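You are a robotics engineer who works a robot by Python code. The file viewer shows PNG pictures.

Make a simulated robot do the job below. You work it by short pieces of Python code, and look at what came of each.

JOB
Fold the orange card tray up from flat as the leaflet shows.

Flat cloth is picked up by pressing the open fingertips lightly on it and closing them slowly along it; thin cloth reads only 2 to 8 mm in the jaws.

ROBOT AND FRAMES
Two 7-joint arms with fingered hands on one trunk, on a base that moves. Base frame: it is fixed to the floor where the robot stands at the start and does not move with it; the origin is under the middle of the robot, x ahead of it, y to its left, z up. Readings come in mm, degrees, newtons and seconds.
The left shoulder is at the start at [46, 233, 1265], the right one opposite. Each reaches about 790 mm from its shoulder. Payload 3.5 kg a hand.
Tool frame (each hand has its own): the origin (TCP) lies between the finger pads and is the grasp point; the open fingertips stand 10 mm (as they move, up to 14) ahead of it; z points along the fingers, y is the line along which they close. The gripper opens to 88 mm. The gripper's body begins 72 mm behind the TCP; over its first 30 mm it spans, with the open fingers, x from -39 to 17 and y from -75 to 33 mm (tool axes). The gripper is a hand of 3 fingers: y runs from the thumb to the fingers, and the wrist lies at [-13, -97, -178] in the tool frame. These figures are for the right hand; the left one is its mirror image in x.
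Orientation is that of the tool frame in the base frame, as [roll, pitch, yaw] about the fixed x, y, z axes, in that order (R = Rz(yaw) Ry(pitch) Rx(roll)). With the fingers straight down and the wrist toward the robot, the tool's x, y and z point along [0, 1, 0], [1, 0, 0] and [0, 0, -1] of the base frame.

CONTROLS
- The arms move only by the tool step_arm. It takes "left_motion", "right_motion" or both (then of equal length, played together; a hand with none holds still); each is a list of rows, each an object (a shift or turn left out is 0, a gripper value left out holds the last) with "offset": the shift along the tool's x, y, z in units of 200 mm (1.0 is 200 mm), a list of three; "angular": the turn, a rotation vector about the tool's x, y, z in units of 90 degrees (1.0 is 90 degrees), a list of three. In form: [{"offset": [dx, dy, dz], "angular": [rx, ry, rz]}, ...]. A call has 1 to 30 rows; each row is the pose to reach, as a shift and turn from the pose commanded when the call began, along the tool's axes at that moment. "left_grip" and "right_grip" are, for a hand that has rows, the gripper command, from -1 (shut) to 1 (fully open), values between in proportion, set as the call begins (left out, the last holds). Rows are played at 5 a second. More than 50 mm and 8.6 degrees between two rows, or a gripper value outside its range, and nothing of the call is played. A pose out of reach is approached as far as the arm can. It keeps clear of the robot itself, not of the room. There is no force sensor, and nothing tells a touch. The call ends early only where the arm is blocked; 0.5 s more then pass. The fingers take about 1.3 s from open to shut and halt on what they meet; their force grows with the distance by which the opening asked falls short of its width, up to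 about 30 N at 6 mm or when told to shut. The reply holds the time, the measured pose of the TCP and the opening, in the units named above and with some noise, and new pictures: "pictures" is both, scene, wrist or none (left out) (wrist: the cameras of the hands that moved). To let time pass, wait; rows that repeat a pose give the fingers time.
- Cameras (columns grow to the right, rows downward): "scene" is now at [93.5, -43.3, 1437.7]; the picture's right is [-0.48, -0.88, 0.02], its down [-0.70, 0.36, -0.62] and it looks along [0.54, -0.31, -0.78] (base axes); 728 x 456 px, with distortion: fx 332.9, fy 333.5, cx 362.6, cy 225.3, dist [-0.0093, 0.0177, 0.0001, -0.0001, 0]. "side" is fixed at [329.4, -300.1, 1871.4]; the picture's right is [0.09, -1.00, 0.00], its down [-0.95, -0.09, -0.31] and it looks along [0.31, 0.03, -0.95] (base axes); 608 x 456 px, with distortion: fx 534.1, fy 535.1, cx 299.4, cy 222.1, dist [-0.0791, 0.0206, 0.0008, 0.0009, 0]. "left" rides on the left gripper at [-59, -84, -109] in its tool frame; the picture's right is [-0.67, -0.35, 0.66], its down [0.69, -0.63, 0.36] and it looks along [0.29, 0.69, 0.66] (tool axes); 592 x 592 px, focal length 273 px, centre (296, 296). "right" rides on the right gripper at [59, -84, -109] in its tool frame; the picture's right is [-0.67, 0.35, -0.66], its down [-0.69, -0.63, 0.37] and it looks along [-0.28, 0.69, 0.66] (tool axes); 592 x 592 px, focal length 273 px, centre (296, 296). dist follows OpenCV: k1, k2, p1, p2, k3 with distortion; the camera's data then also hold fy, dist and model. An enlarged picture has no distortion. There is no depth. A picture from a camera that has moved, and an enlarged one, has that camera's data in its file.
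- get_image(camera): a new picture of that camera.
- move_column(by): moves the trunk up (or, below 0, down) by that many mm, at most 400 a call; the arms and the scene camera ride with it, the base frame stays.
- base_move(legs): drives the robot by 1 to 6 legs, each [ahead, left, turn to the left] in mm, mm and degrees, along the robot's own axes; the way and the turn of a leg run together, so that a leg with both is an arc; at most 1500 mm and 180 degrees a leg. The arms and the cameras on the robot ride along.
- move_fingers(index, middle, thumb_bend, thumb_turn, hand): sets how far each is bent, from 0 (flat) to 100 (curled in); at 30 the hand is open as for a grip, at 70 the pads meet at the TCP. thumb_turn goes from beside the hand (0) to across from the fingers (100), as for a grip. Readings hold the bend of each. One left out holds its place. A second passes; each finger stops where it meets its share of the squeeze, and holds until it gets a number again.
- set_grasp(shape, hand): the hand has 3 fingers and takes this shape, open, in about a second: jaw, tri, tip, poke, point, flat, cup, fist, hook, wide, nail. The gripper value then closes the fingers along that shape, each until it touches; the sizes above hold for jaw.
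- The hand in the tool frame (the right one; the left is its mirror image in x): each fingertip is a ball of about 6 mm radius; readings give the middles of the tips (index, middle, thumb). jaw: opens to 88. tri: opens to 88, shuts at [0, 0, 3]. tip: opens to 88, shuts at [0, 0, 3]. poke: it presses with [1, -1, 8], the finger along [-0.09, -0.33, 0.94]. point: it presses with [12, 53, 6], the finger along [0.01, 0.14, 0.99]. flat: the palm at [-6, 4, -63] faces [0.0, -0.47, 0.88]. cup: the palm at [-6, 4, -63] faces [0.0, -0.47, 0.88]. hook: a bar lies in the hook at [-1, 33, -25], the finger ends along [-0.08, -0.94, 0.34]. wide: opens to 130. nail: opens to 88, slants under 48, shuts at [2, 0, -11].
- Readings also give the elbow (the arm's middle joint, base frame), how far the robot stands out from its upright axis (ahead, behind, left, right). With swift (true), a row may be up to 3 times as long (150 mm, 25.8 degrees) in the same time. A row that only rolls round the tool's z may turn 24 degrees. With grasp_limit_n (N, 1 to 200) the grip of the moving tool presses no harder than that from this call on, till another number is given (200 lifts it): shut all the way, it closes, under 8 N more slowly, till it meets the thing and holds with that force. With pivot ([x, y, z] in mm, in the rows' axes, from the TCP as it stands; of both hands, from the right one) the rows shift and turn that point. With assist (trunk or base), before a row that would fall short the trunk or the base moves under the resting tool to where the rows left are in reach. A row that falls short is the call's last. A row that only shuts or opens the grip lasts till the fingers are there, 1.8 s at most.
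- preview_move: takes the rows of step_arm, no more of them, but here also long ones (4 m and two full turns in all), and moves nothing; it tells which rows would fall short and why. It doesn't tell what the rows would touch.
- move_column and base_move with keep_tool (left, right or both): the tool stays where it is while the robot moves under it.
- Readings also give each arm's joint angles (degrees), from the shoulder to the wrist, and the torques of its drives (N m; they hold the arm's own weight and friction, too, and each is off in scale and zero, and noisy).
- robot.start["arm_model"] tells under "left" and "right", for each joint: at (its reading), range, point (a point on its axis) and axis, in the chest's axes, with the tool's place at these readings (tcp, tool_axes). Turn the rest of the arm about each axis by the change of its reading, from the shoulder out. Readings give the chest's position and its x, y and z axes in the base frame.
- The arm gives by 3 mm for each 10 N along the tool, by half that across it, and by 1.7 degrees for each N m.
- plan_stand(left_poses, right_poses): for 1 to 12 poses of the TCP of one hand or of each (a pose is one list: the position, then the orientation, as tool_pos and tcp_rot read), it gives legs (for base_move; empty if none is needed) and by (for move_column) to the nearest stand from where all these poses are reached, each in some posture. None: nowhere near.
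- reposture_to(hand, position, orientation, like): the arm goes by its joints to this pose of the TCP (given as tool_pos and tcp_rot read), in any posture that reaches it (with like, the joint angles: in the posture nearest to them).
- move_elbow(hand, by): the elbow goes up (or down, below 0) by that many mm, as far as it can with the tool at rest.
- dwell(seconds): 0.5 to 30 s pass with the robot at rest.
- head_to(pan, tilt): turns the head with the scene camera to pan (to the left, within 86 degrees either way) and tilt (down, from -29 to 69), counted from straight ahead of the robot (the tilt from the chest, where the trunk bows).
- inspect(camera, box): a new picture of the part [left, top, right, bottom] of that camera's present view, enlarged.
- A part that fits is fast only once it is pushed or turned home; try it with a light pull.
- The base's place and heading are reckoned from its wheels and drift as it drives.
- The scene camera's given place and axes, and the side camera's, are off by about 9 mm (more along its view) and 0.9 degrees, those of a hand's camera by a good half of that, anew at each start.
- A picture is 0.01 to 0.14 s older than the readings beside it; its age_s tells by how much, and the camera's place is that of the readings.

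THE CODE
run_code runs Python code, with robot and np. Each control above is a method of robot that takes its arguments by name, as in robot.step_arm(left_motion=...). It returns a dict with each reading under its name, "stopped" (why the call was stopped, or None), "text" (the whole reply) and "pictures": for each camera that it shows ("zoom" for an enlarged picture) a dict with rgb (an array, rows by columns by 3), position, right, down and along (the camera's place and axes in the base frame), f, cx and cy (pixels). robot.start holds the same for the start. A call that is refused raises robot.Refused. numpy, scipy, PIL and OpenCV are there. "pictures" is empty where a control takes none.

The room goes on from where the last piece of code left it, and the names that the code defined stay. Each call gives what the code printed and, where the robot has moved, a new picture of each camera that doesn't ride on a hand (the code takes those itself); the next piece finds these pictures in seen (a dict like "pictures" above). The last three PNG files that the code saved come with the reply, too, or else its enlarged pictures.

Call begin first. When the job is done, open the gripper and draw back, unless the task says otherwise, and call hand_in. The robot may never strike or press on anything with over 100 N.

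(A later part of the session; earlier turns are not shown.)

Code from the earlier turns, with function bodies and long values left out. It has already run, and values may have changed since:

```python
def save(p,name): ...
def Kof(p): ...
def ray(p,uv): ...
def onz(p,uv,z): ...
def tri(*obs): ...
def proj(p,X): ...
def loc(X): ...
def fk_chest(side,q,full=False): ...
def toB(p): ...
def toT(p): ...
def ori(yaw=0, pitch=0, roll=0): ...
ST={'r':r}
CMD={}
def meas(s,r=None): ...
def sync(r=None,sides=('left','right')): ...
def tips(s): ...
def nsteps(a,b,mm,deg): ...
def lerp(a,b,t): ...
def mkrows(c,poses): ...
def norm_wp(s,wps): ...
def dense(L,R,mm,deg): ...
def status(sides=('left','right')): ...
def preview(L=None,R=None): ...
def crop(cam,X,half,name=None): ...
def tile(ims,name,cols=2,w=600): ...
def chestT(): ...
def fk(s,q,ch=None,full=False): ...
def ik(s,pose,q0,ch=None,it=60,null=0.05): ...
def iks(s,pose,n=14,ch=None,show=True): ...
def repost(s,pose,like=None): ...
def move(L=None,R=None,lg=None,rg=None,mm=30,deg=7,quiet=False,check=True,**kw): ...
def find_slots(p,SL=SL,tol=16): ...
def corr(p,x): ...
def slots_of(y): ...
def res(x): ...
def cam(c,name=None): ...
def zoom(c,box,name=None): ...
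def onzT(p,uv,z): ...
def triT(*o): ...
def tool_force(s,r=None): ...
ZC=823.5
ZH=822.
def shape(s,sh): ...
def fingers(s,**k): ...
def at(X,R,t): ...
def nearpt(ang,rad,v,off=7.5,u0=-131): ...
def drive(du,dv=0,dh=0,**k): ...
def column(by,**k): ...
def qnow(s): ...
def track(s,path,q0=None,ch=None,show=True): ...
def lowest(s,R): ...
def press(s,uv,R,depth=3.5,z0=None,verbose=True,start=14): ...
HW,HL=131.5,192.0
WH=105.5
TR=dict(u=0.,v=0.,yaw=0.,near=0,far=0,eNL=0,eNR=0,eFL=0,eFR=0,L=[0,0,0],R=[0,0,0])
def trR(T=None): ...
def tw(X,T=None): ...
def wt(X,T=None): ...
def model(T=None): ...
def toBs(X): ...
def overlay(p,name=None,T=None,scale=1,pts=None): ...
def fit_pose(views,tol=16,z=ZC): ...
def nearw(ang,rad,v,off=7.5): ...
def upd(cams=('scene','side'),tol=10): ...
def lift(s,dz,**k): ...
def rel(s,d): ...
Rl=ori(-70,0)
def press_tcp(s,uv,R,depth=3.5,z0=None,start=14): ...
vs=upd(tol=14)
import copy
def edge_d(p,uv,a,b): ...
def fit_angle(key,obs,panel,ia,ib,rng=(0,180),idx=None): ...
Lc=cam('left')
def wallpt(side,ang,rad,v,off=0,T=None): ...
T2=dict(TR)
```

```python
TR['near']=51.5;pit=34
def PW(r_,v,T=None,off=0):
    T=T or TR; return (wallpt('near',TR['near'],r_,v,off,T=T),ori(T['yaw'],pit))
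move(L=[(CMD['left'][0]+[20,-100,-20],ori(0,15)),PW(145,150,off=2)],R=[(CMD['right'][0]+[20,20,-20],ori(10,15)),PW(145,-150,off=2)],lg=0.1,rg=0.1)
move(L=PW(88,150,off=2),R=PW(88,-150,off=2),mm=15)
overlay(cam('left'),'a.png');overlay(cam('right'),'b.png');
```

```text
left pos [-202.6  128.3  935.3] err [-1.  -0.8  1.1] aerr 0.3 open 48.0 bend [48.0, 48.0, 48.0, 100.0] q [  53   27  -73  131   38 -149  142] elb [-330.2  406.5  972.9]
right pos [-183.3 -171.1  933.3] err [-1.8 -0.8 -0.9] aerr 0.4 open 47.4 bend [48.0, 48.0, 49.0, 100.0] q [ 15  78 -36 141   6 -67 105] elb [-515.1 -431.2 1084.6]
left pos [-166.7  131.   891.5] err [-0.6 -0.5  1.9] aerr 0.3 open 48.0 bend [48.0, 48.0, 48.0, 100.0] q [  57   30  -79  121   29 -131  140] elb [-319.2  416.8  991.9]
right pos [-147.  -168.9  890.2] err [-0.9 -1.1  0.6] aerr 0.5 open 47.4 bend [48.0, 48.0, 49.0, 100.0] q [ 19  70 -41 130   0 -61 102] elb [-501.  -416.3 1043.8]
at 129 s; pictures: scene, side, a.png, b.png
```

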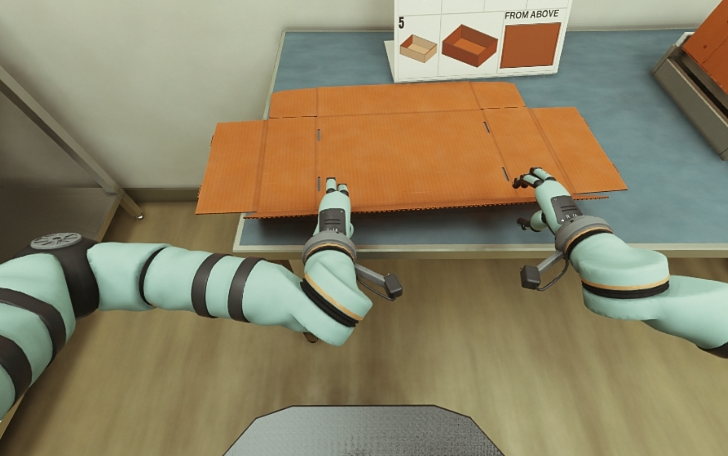

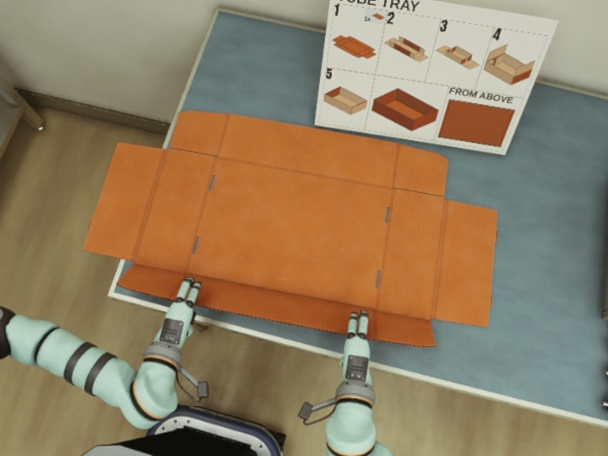

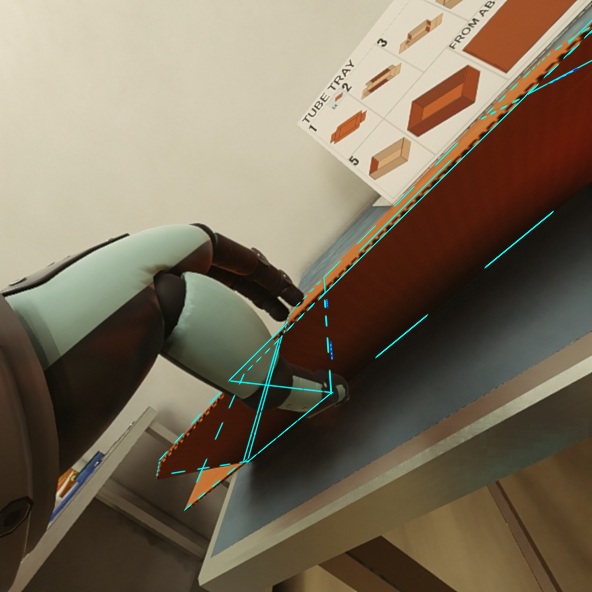

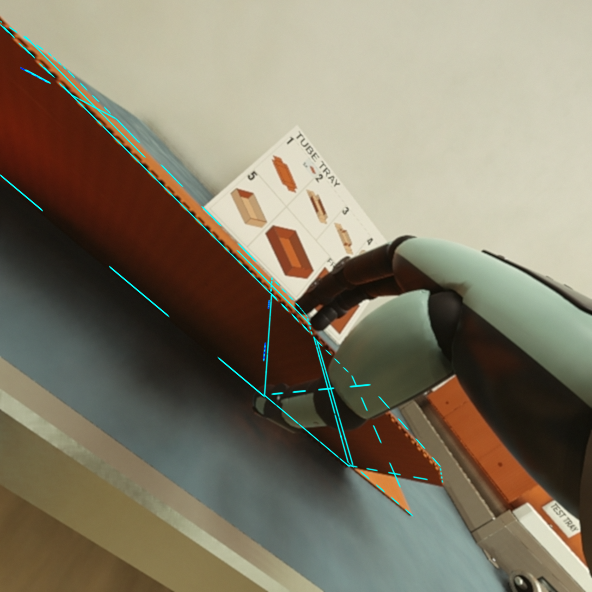

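```python
move(L=[CMD['left']]*6,R=[CMD['right']]*6,lg=-1,rg=-1,grasp_limit_n=10)
T1=dict(TR);T1.update(u=-5,v=10,yaw=0);T2=dict(TR);T2.update(u=-5,v=152,yaw=0)
move(L=PW(88,150,T1,2),R=PW(88,-150,T1,2),mm=8)
TR.update(T1);vs=upd(tol=12)
move(L=PW(88,150,T2,2),R=PW(88,-150,T2,2),mm=12)
TR.update(T2);vs=upd(tol=12)
overlay(vs[0],'a.png',scale=1.5);
```

```text
left pos [-166.6  131.   891.4] err [-0.5 -0.4  1.8] aerr 0.3 open 0.0 bend [70.0, 71.0, 69.0, 100.0] q [  57   30  -79  121   29 -131  140] elb [-319.2  416.8  991.9]
right pos [-146.9 -169.3  890.4] err [-0.8 -1.5  0.8] aerr 0.4 open 0.1 bend [70.0, 71.0, 68.0, 100.0] q [ 19  70 -41 130   0 -61 102] elb [-501.  -416.3 1043.8]
left pos [-192.3  157.6  890.8] err [ 0.6 -2.4  1.2] aerr 0.1 open 0.0 bend [70.0, 71.0, 69.0, 100.0] q [  56   38  -84  130   26 -130  141] elb [-327.6  454.  1003.9]
right pos [-193.5 -140.3  890.7] err [-0.7 -0.3  1.1] aerr 0.2 open 0.1 bend [70.0, 71.0, 68.0, 100.0] q [ 13  63 -42 139  -2 -77 103] elb [-522.7 -401.5 1005.1]
fit [-6.3 11.   0.2] 8 rms 0.2
left pos [-192.5  301.8  890.3] err [ 0.4 -0.2  0.7] aerr 0.1 open 0.0 bend [69.0, 71.0, 69.0, 100.0] q [  60   70  -95  140    9 -104  144] elb [-380.3  574.4 1105. ]
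right pos [-193.7    2.2  889.9] err [-0.8  0.2  0.3] aerr 0.2 open 0.1 bend [70.0, 71.0, 68.0, 100.0] q [  23   31  -54  132   -3 -100   95] elb [-464.  -270.4  903.4]
fit [ -5.6 152.4  -0.2] 8 rms 0.2
at 138 s; pictures: scene, side, a.png
```

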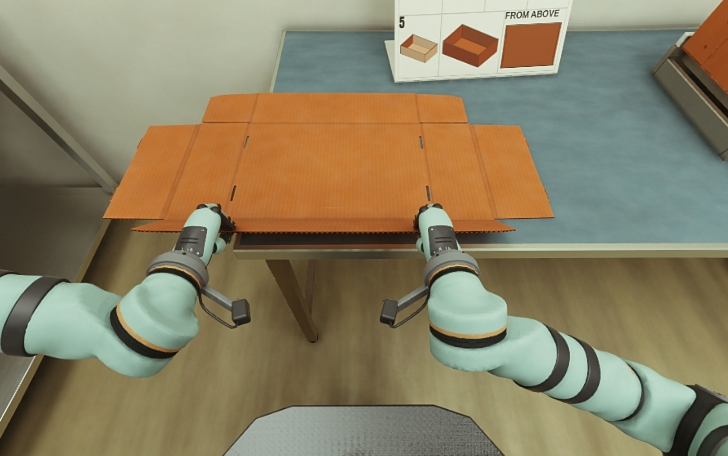

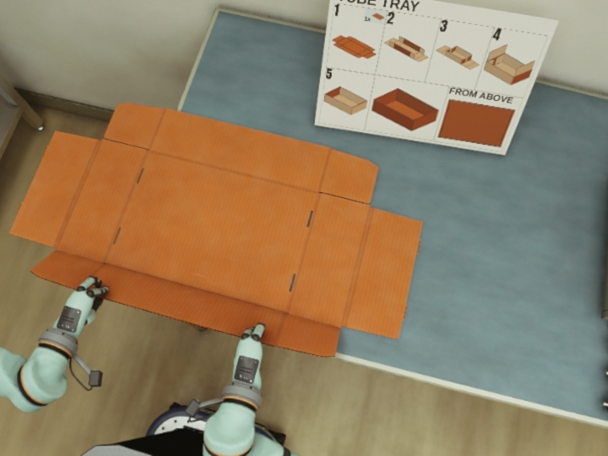

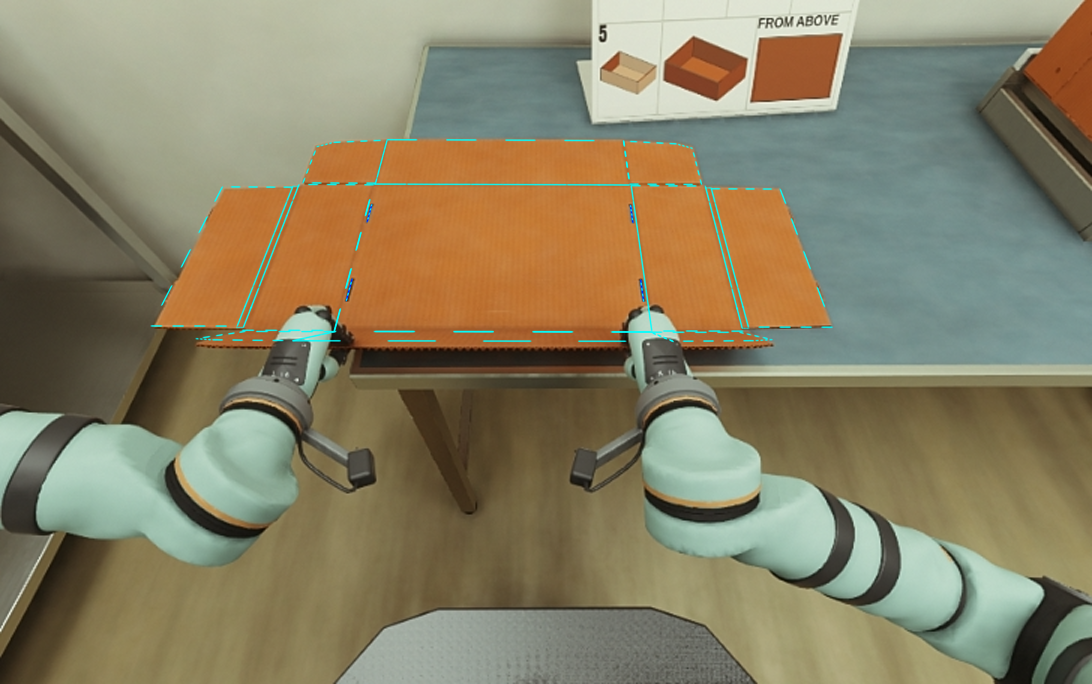

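```python
T3=dict(TR);T3.update(u=-5,v=152,yaw=0)
drive(-35,0)
vs=upd(tol=45) if False else None
TR['u']-=35
vs=upd(tol=12)
pl,pr=CMD['left'],CMD['right']
move(L=[pl]*5,R=[pr]*5,lg=0.1,rg=0.1,quiet=True,grasp_limit_n=200)
up=lambda s,d:(CMD[s][0]-CMD[s][1][:,2]*d,CMD[s][1])
move(L=up('left',30),R=up('right',30),mm=15,quiet=True)
move(L=[rel('left',[10,0,50]),([-130,380,1030],ori(-20,5))],R=[rel('right',[10,0,50]),([-130,-120,1030],ori(20,5))])
vs=upd(tol=12)
```

```text
base [-651.8   97.9    0. ] -0.5199999999999996
fit [-41.1 152.5   0.1] 8 rms 0.2
left hand would fall short: row 1, 2, 3, 4, 5, 6 (row 1: joint 4 at its end (1 is at the shoulder); short by 25.0 mm and 0.0 degrees; another posture of the arm reaches the last pose; with assist the robot looks for a place from which the rows are in reach)
left fingertips at the last pose, as now bent (base frame): [[584.0, 120.0, 1030.0], [590.0, 133.0, 1030.0], [533.0, 155.0, 1026.0]]
right fingertips at the last pose, as now bent (base frame): [[503.0, -343.0, 1028.0], [506.0, -357.0, 1028.0], [445.0, -359.0, 1022.0]]
Traceback (most recent call last):
  File "code31", line 11, in <module>
    move(L=[rel('left',[10,0,50]),([-130,380,1030],ori(-20,5))],R=[rel('right',[10,0,50]),([-130,-120,1030],ori(20,5))])
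    ~~~~^^^^^^^^^^^^^^^^^^^^^^^^^^^^^^^^^^^^^^^^^^^^^^^^^^^^^^^^^^^^^^^^^^^^^^^^^^^^^^^^^^^^^^^^^^^^^^^^^^^^^^^^^^^^^^^^
  File "code12", line 16, in move
    if 'fall short' in t: print(t); raise RuntimeError('would fall short (nothing of this chunk moved)')
                                    ^^^^^^^^^^^^^^^^^^^^^^^^^^^^^^^^^^^^^^^^^^^^^^^^^^^^^^^^^^^^^^^^^^^^
RuntimeError: would fall short (nothing of this chunk moved)
at 145 s; pictures: scene, side
```

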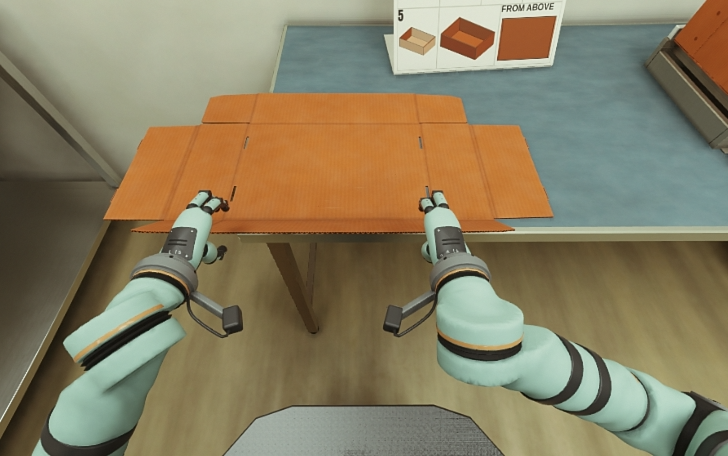

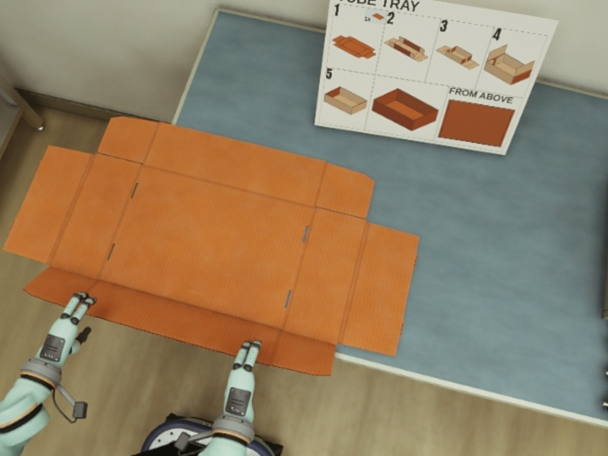

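```python
status()
move(L=[rel('left',[0,110,15]),(CMD['left'][0]+[20,150,70],ori(-10,20)),([-130,400,1030],ori(-25,0))],R=[rel('right',[10,0,50]),([-130,-120,1030],ori(20,5))])
pz=([-60,-120,1020],ori(95,-30))
preview(R=pz)
move(R=pz)
Rc=cam('right','a.png')
```

```text
left pos [-243.8  302.7  913.7] err [ 2.8 -0.2 -0.2] aerr 0.2 open 47.7 bend [48.0, 48.0, 49.0, 100.0] q [ -6  20 -16 144   4 -70  48] elb [-649.8  431.6  871.3]
right pos [-243.7    1.2  913.4] err [ 2.7 -1.8 -3. ] aerr 0.2 open 46.5 bend [48.0, 48.0, 50.0, 100.0] q [  22   30  -52  138    0 -104   92] elb [-510.1 -262.6  896.1]
left hand would fall short: row 1, 2 (row 1: the arm would meet the robot's body; short by 19.0 mm and 0.0 degrees; another posture of the arm reaches the last pose; with assist the robot looks for a place from which the rows are in reach)
left fingertips at the last pose, as now bent (base frame): [[585.0, 138.0, 1027.0], [592.0, 150.0, 1027.0], [537.0, 177.0, 1029.0]]
right fingertips at the last pose, as now bent (base frame): [[503.0, -343.0, 1028.0], [506.0, -357.0, 1028.0], [445.0, -359.0, 1022.0]]
Traceback (most recent call last):
  File "code32", line 3, in <module>
    move(L=[rel('left',[0,110,15]),(CMD['left'][0]+[20,150,70],ori(-10,20)),([-130,400,1030],ori(-25,0))],R=[rel('right',[10,0,50]),([-130,-120,1030],ori(20,5))])
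    ~~~~^^^^^^^^^^^^^^^^^^^^^^^^^^^^^^^^^^^^^^^^^^^^^^^^^^^^^^^^^^^^^^^^^^^^^^^^^^^^^^^^^^^^^^^^^^^^^^^^^^^^^^^^^^^^^^^^^^^^^^^^^^^^^^^^^^^^^^^^^^^^^^^^^^^^^^^^^^
  File "code12", line 16, in move
    if 'fall short' in t: print(t); raise RuntimeError('would fall short (nothing of this chunk moved)')
                                    ^^^^^^^^^^^^^^^^^^^^^^^^^^^^^^^^^^^^^^^^^^^^^^^^^^^^^^^^^^^^^^^^^^^^
RuntimeError: would fall short (nothing of this chunk moved)
at 145 s; pictures: scene, side
```

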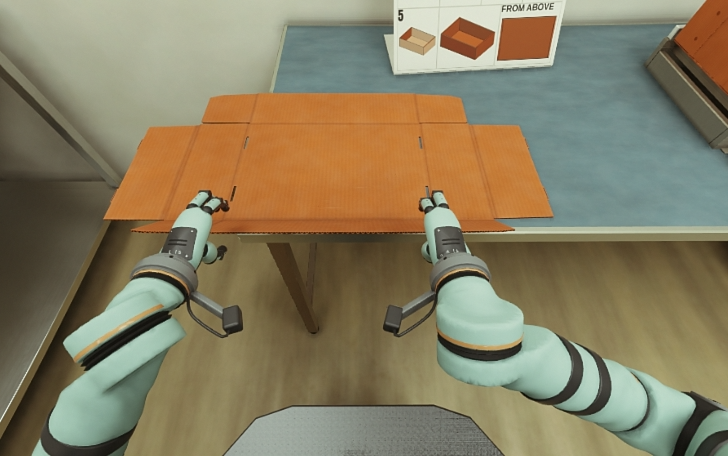

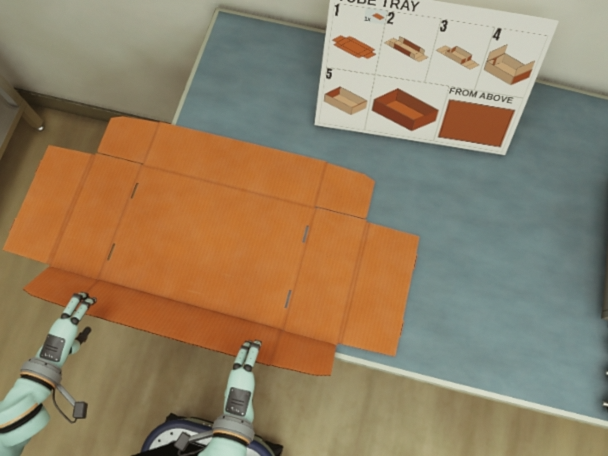

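```python
column(70);status()
pl=(np.array([-120,380,1040.]),ori(-25,0));pr=(np.array([-100,-120,1040.]),ori(30,0))
repost('left',pl,ik('left',pl,[55,65,-42,120,88,-85,60])[0])
repost('right',pr,ik('right',pr,[55,65,-42,120,88,-85,60])[0])
pz=([-60,-120,1020],ori(95,-30))
preview(R=pz)
move(R=pz)
Rc=cam('right','a.png')
```

```text
chest [-665.2   96.9 1232.4] [-307.0, 147.0]
left pos [-244.2  301.5  984.8] err [0. 0. 0.] aerr 0.0 open 47.7 bend [48.0, 48.0, 49.0, 100.0] q [-10   3 -10 140  10 -66  27] elb [-668.8  350.5  929.3]
right pos [-246.6    0.5  984.8] err [0. 0. 0.] aerr 0.0 open 46.5 bend [48.0, 48.0, 50.0, 100.0] q [ -5  -1 -31 133 -14 -71  42] elb [-646.9 -119.4  929.2]
left pos [-120.1  380.8 1040. ] err [-0.1  0.8  0. ] aerr 0.1 open 47.7 bend [48.0, 48.0, 49.0, 100.0] q [ 49  69 -37 101  92 -73  35] elb [-447.   584.5 1185.3]
right pos [-101.  -120.7 1039.2] err [-1.  -0.7 -0.8] aerr 0.4 open 46.5 bend [48.0, 48.0, 50.0, 100.0] q [ 57  59 -43  97  90 -76  36] elb [-405.2 -353.2 1174.1]
every row is in reach
right fingertips at the last pose, as now bent (base frame): [[540.0, -338.0, 1002.0], [555.0, -339.0, 1002.0], [540.0, -391.0, 1033.0]]
right pos [ -59.7 -119.2 1020.7] err [0.3 0.8 0.7] aerr 0.2 open 46.5 bend [48.0, 48.0, 50.0, 100.0] q [  78   34  -52   50  117 -114  -30] elb [-321.7 -218.3 1204.9]
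at 154 s; pictures: scene, side, a.png
```

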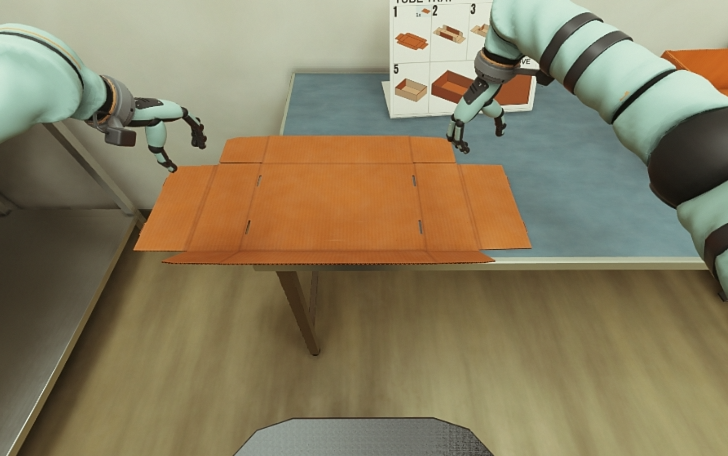

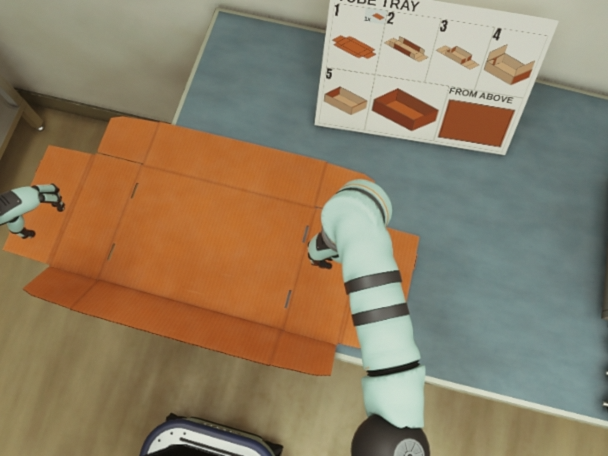

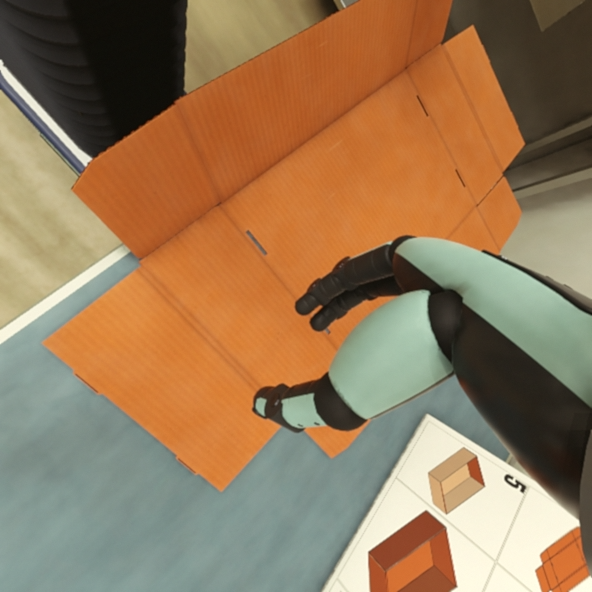

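```python
move(R=([-130,-100,1030],ori(45,0)),quiet=True)
drive(130,60)
column(-130,keep_tool='both')
shape('left','hook');shape('right','wide')
r=robot.head_to(pan=0,tilt=48);ST['r']=r
vs=upd(tol=14);status()
th=np.mean(ST['r']['left_fingertips'][:2],axis=0);print(th)
Rh=ori(0,-20)
uE=TR['u']+HW+WH
path=[at([uE+20,338,900],Rh,th),at([uE+20,338,806],Rh,th),at([uE-14,338,806],Rh,th)]+[at(wallpt('far',a,92,186,7.5),Rh,th) for a in (0,30,60,90)]
track('left',path);preview(L=path)
```

```text
base [-526.5  158.2    0. ] -0.3200000000000003
chest [-490.6  158.8 1098.8] [-176.0, 278.0]
left hook [59.0, 53.0, 73.0, 14.0] [[-6.1, 27.7, -14.6], [8.0, 31.1, -8.8], [-41.4, 41.1, -35.7]]
right wide [13.0, 15.0, 0.0, 100.0] [[4.8, 70.8, -13.6], [-9.8, 70.4, -11.3], [0.5, -71.0, -13.2]]
fit [-39.2 152.6  -0.1] 8 rms 0.4
left pos [   9.4  439.8 1040.1] err [-1.  -1.1 -0.3] aerr 0.2 open 39.9 bend [59.0, 53.0, 73.0, 14.0] q [ 67  83 -30 109 113 -88  45] elb [-287.2  660.4 1120.2]
right pos [   1.3  -39.  1030.2] err [-0.3 -0.7  0.8] aerr 0.0 open 130.0 bend [13.0, 15.0, 0.0, 100.0] q [ 73  71 -35 108 116 -89  34] elb [-245.4 -312.5 1100.2]
[  1.   29.4 -11.7]
   [186. 337. 899.] [ 94  25 -51  24  91 -92  43] err 0 marg 22 [-127.  401. 1092.]
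   [186. 337. 805.] [ 86  22 -51  22  84 -80  39] err 9 marg 20 [-133.  397. 1044.]
   [152. 337. 805.] [ 79  31 -51  46  84 -88  54] err 0 marg 44 [-145.  455. 1021.]
   [153. 337. 814.] [ 79  31 -50  47  85 -90  54] err 0 marg 45 [-144.  455. 1024.]
   [144. 337. 861.] [ 81  36 -49  55  90 -98  61] err 0 marg 53 [-144.  474. 1042.]
   [113. 337. 897.] [  82   44  -52   70   97 -104   72] err 0 marg 60 [-153.  509. 1059.]
   [ 68. 337. 913.] [  82   52  -57   86  104 -104   82] err 0 marg 58 [-169.  546. 1079.]
left hand would fall short: row 2 (row 2: the arm is stretched; short by 12.0 mm and 0.0 degrees; another posture of the arm reaches the last pose; with assist the robot looks for a place from which the rows are in reach)
left fingertips at the last pose, as now bent (base frame): [[775.0, 57.0, 916.0], [778.0, 71.0, 910.0], [788.0, 19.0, 931.0]]
at 166 s; pictures: scene, side
```

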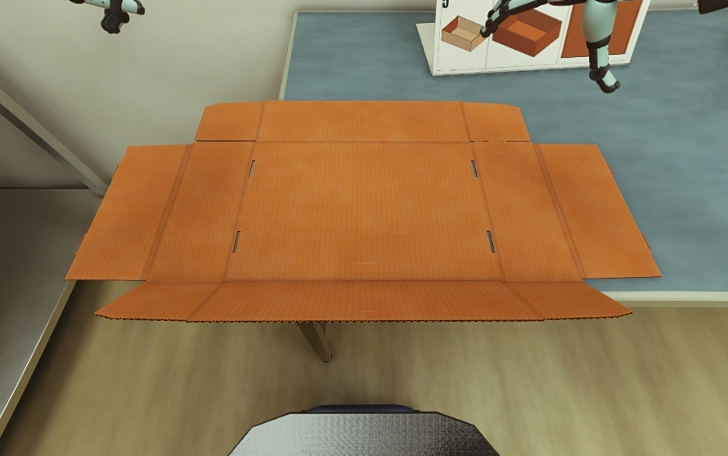

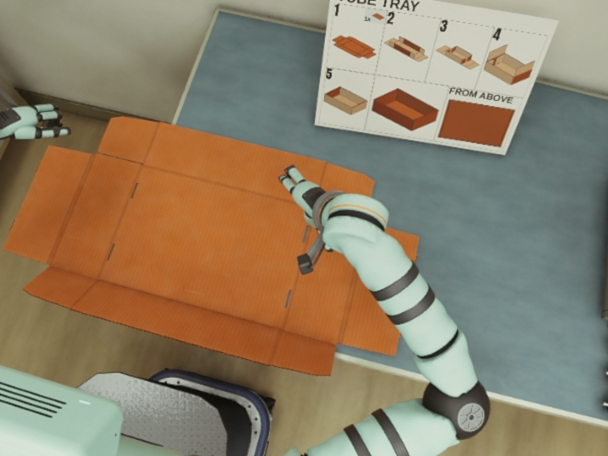

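```python
drive(28,0)
fingers('left',thumb_bend=0,thumb_turn=10)
ST['r']=robot.dwell(seconds=0.7);print(ST['r']['left_fingertips'],ST['r']['left_bend'])
vs=upd(tol=14)
c=tw([20,60,0])
press_tcp('right',c[:2],ori(60,0),depth=7)
th=np.mean(ST['r']['left_fingertips'][:2],axis=0)
uE=TR['u']+HW+WH
move(L=[at([uE+22,338,900],Rh,th),at([uE+22,338,830],Rh,th)])
print(tips('left'),uE)
z=crop('scene',[uE,338,830],45,'a.png');overlay(cam('left'),'b.png');cam('right','c.png');
```

```text
base [-498.3  157.9    0. ] -0.41999999999999993
left [59.0, 53.0, 3.0, 9.0] [[-6.1, 27.7, -14.6], [8.0, 31.1, -8.8], [-86.2, -43.4, -64.3]]
[[-6.1, 27.7, -14.6], [8.0, 31.1, -8.8], [-86.2, -43.4, -64.3]] [59.0, 53.0, 3.0, 9.0]
fit [-39.1 152.3  -0.1] 7 rms 0.4
right press: e0 [-1.2  1.2  0.3] e [-0.3  0.9  5.6] tips [[12.1, 276.6, 830.8], [25.7, 269.8, 831.0], [-55.6, 152.0, 829.0]] dtq [-3.8 -0.  -2.1 -1.8  0.3 -0.4  0.1] [13.0, 14.0, 0.0, 100.0]
left pos [185.  336.3 829.4] err [-3.3 -0.7  0.3] aerr 0.1 open 104.1 bend [59.0, 53.0, 2.0, 9.0] q [ 82  34 -55  48  90 -90  55] elb [-113.4  456.1 1045. ]
[[216.  330.2 833.6]
 [217.2 344.3 827. ]
 [166.1 249.5 904.6]] 197.85408234128943
at 177 s; pictures: scene, side, a.png, b.png, c.png
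```

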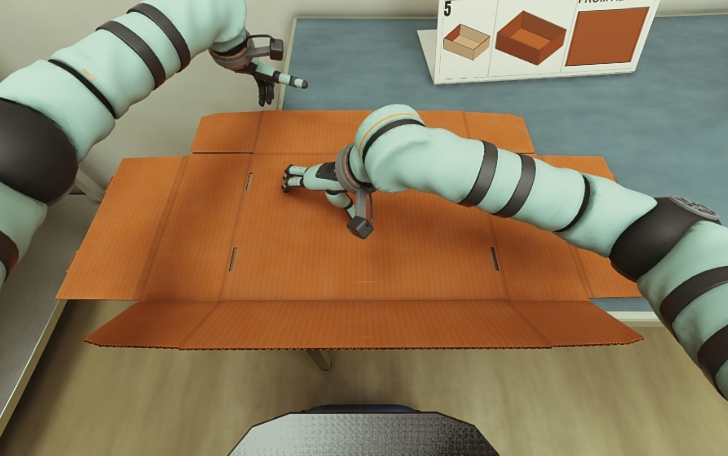

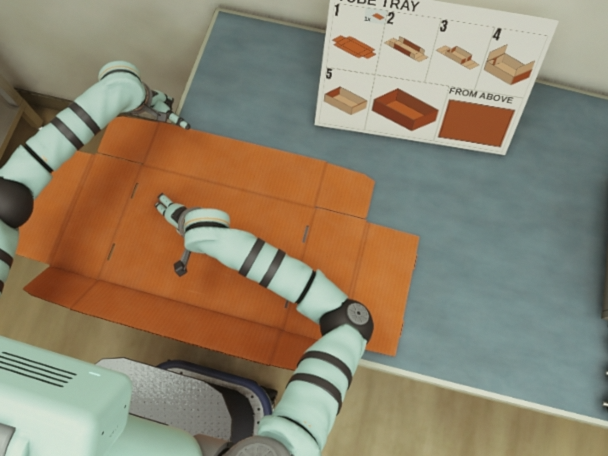

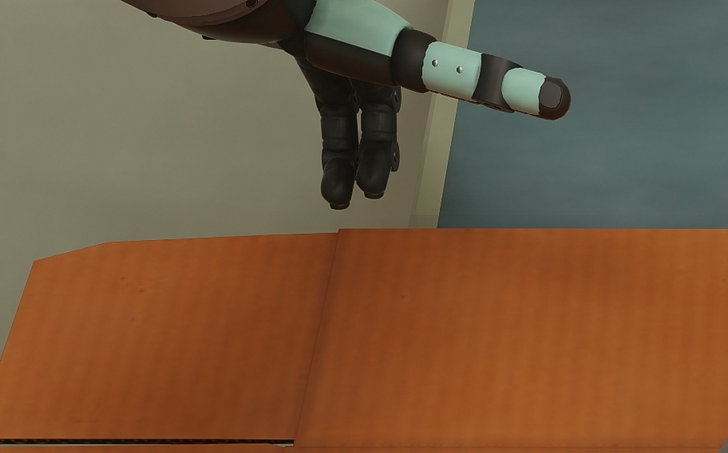

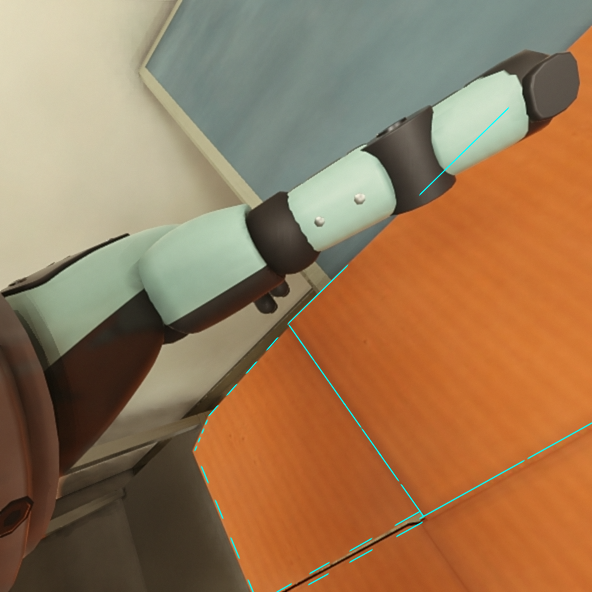

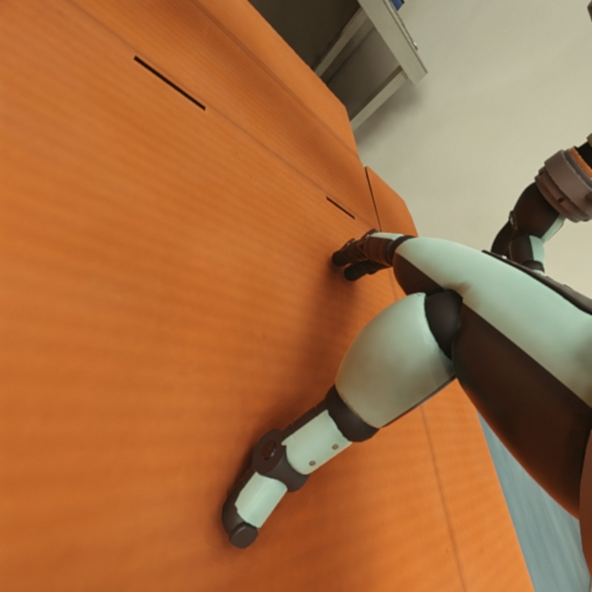

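```python
ti=np.array(ST['r']['left_fingertips'][0])
move(L=[at([uE+20,331,811],Rh,ti),at([uE-11,331,811],Rh,ti)],mm=8)
print(tips('left'))
vv=331-TR['v']
move(L=[at(wallpt('far',a,92,vv,7.5),Rh,ti) for a in (0,10,20,30,45)],mm=8)
print(tips('left'),ST['r']['left_bend'])
TR['far']=45
vs=upd(tol=12)
overlay(vs[0],'a.png',scale=1.5);overlay(cam('left'),'b.png');
```

```text
left pos [153.2 337.8 807.1] err [-2.6  0.7  0.3] aerr 0.1 open 104.3 bend [59.0, 53.0, 2.0, 9.0] q [ 76  39 -56  62  89 -90  63] elb [-129.9  491.9 1021.6]
[[184.2 331.7 811.4]
 [185.4 345.8 804.7]
 [134.2 251.  882.3]]
left pos [131.2 337.8 876. ] err [-0.8  1.  -1.5] aerr 0.4 open 106.8 bend [54.0, 52.0, 2.0, 9.0] q [  80   46  -55   75   98 -101   74] elb [-132.2  519.1 1057.3]
[[165.  331.1 878.2]
 [163.4 345.8 873.4]
 [112.7 250.9 951.1]] [54.0, 52.0, 2.0, 9.0]
fit [-39.4 152.2   0.1] 5 rms 0.5
at 182 s; pictures: scene, side, a.png, b.png
```

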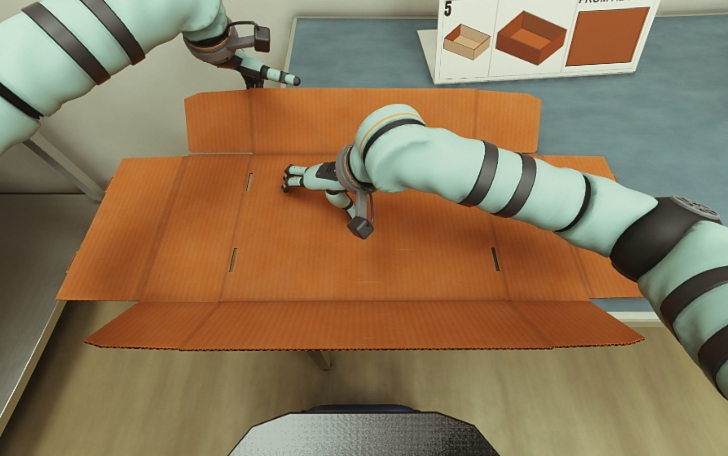

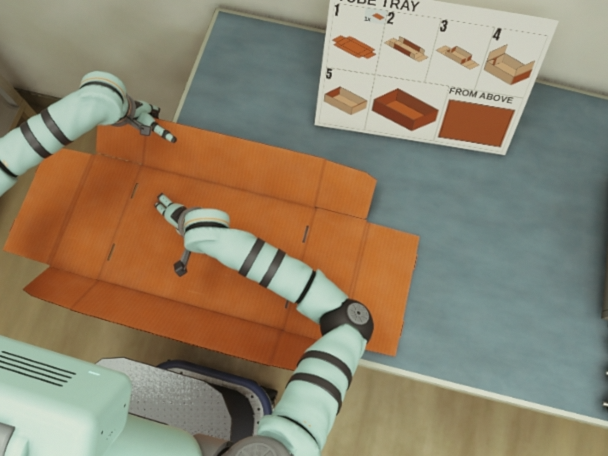

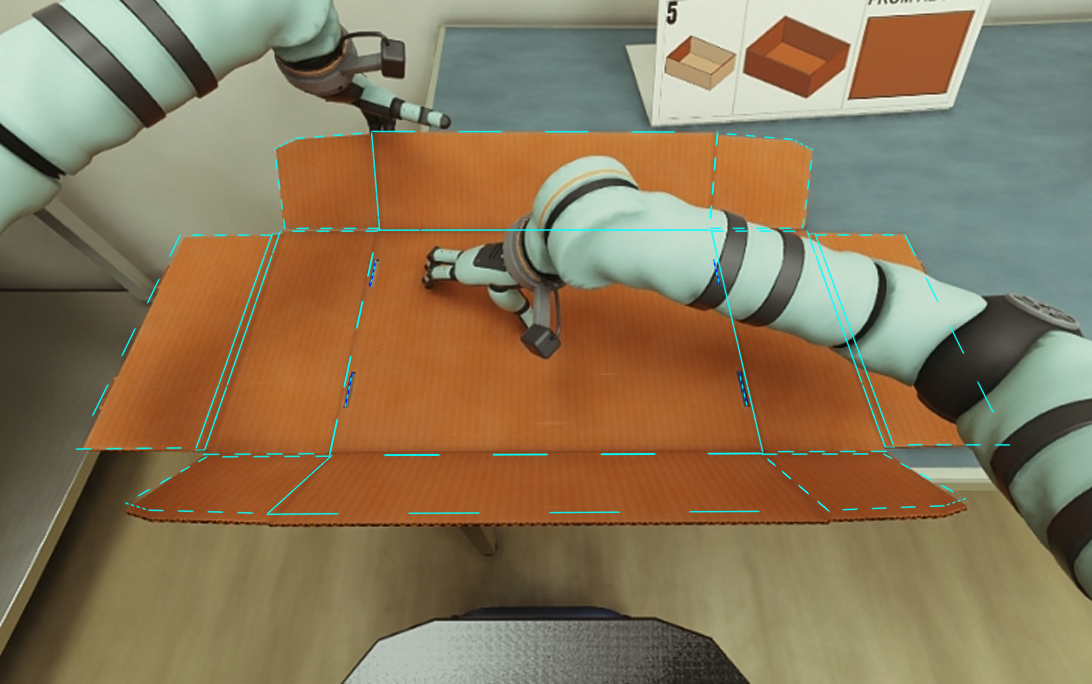

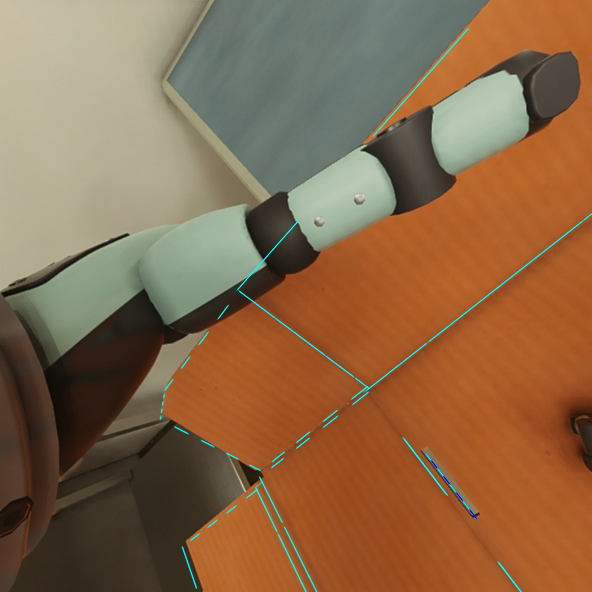

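```python
move(L=[at(wallpt('far',a,90,vv,6),Rh,ti) for a in (55,65,75,85,95,102)],mm=8)
print(tips('left'),ST['r']['left_bend'])
TR['far']=100
vs=upd(tol=12);overlay(vs[0],'a.png',scale=1.3)
move(L=[at(wallpt('far',a,92,vv,8),Rh,ti) for a in (85,70,55)]+[at(wallpt('far',50,115,vv,15),Rh,ti),at(wallpt('far',55,160,vv,15),Rh,ti)],mm=15)
TR['far']=60
vs=upd(tol=12);overlay(vs[0],'b.png',scale=1.3);overlay(vs[1],'c.png',scale=1.5);
```

```text
left pos [ 46.9 339.8 906.9] err [-1.   2.6 -0.1] aerr 0.3 open 106.0 bend [56.0, 51.0, 1.0, 9.0] q [  79   59  -56  101  105 -106   91] elb [-160.   577.6 1077.4]
[[ 78.8 334.2 909.5]
 [ 81.  347.8 903.8]
 [ 27.8 253.2 982.2]] [56.0, 51.0, 1.0, 9.0]
fit [-40.5 152.1   0.4] 5 rms 0.3
left pos [160.6 339.1 939.9] err [-2.2  0.5 -0.3] aerr 0.2 open 104.4 bend [60.0, 53.0, 2.0, 9.0] q [  89   43  -54   63  103 -106   69] elb [-116.4  493.4 1089.8]
fit [-40.  152.1   0.4] 6 rms 0.4
at 188 s; pictures: scene, side, a.png, b.png, c.png
```

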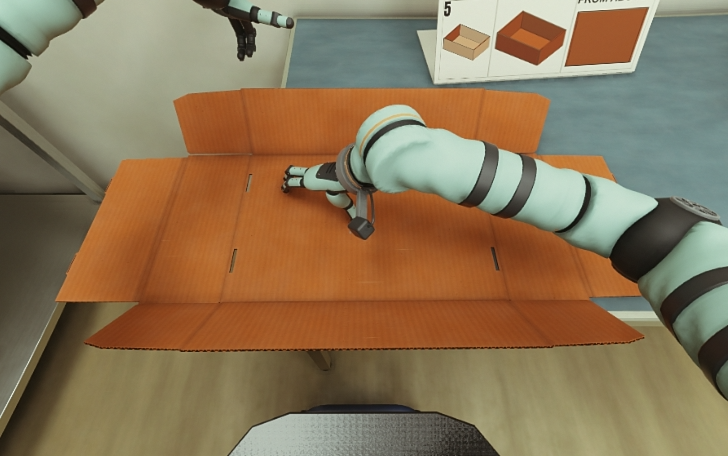

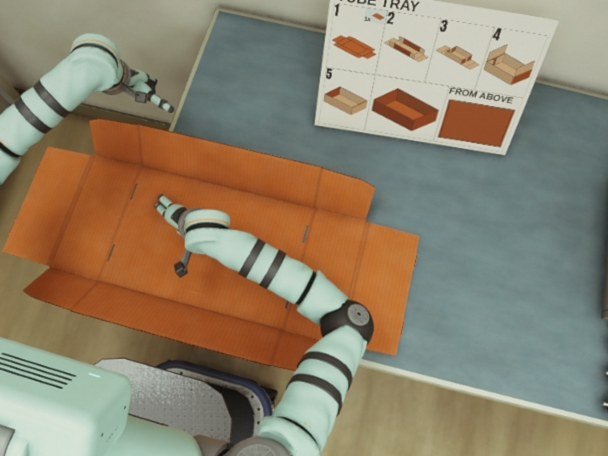

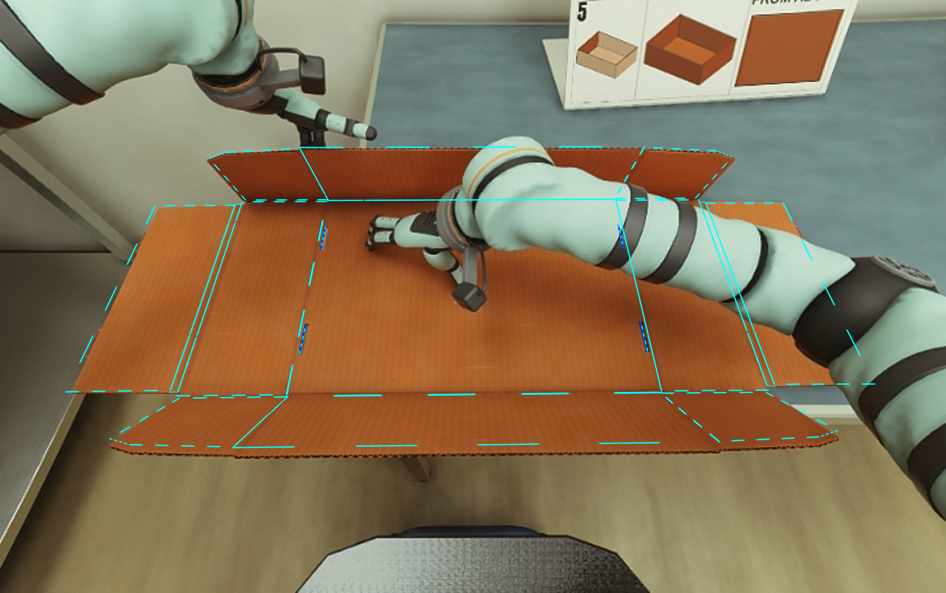

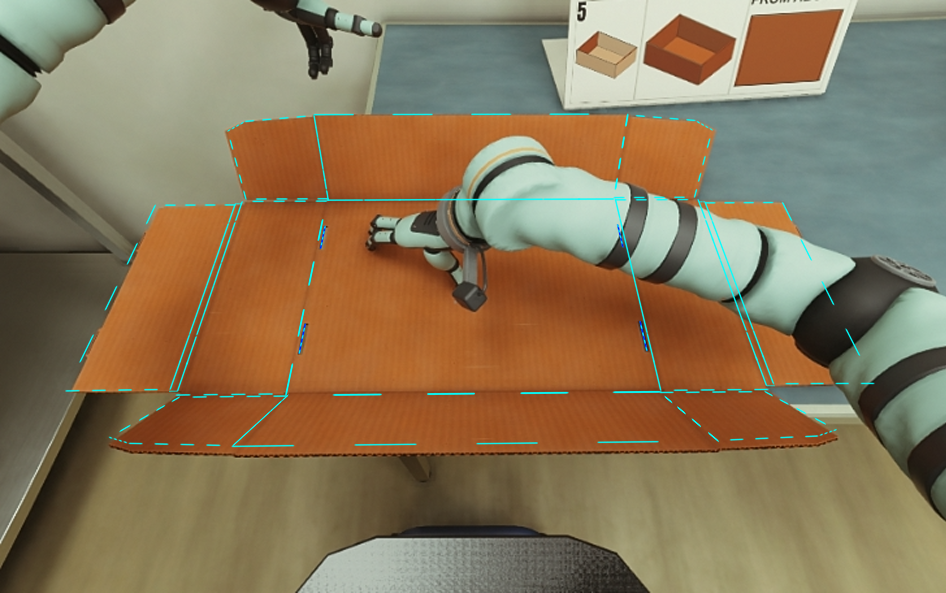

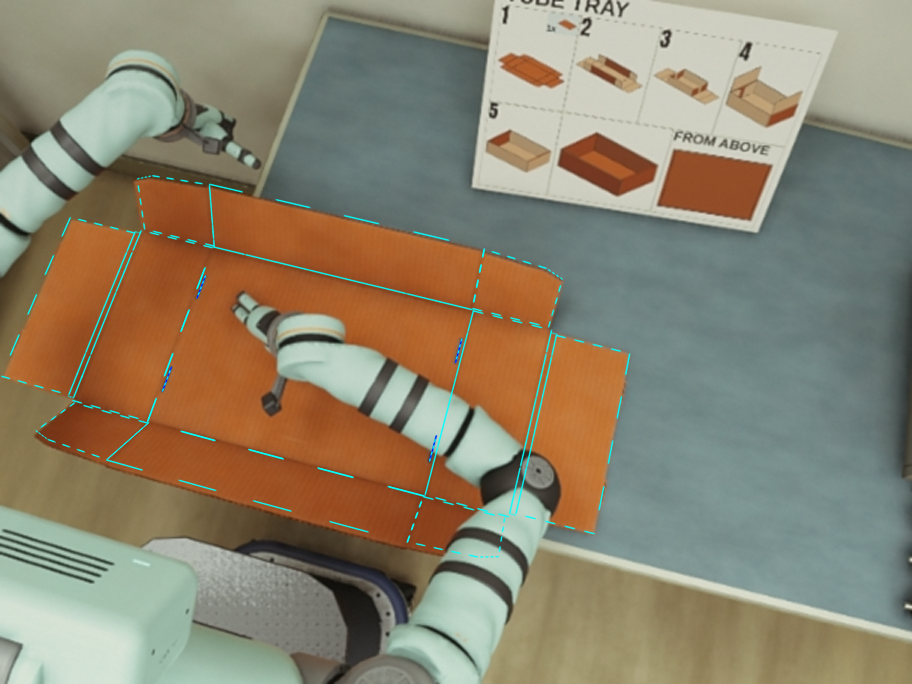

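```python
TR['far']=62;TR['near']=48
lift('right',25,quiet=True)
c=tw([-28,20,0])
press_tcp('right',c[:2],ori(70,0),depth=7)
vv=140
move(L=[at(wallpt('far',58,150,vv,15),Rh,ti),at(wallpt('far',58,88,vv,14),Rh,ti)],mm=20,quiet=True)
move(L=[at(wallpt('far',a,88,vv,6),Rh,ti) for a in (62,75,90,105,115,125,135)],mm=8)
print(tips('left'),ST['r']['left_bend'])
TR['far']=135
vs=[cam('scene'),cam('side')];overlay(vs[0],'a.png',scale=1.3);overlay(cam('right'),'c.png')
ST['r']=robot.dwell(seconds=2)
move(L=[at(wallpt('far',a,90,vv,8),Rh,ti) for a in (120,105,90,78)]+[at(wallpt('far',78,150,vv,15),Rh,ti)],mm=15)
TR['far']=90
vs=upd(tol=12);overlay(vs[1],'b.png',scale=1.5)
```

```text
right press: e0 [-2.2  0.4 -0.1] e [-1.4  0.9  2.5] tips [[-50.1, 240.9, 828.4], [-36.8, 237.8, 827.2], [-93.8, 105.7, 826.9]] dtq [-4.2  0.3 -1.9 -2.  -0.  -0.3 -0.1] [13.0, 15.0, 0.0, 100.0]
left pos [  0.6 300.1 887.1] err [-0.9  1.3  2.9] aerr 0.5 open 104.4 bend [59.0, 48.0, 1.0, 10.0] q [  79   58  -61  112  102 -106  103] elb [-162.   572.3 1073.8]
[[ 31.6 293.  890.7]
 [ 37.1 309.5 882.8]
 [-19.2 213.3 962.1]] [59.0, 48.0, 1.0, 10.0]
left pos [103.4 300.5 961.7] err [-2.1  1.1  0.3] aerr 0.2 open 104.5 bend [59.0, 53.0, 1.0, 10.0] q [  91   49  -58   82  110 -110   86] elb [-128.3  516.6 1108.7]
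fit [-41.  153.    0.6] 5 rms 0.3
at 203 s; pictures: scene, side, a.png, c.png, b.png
```

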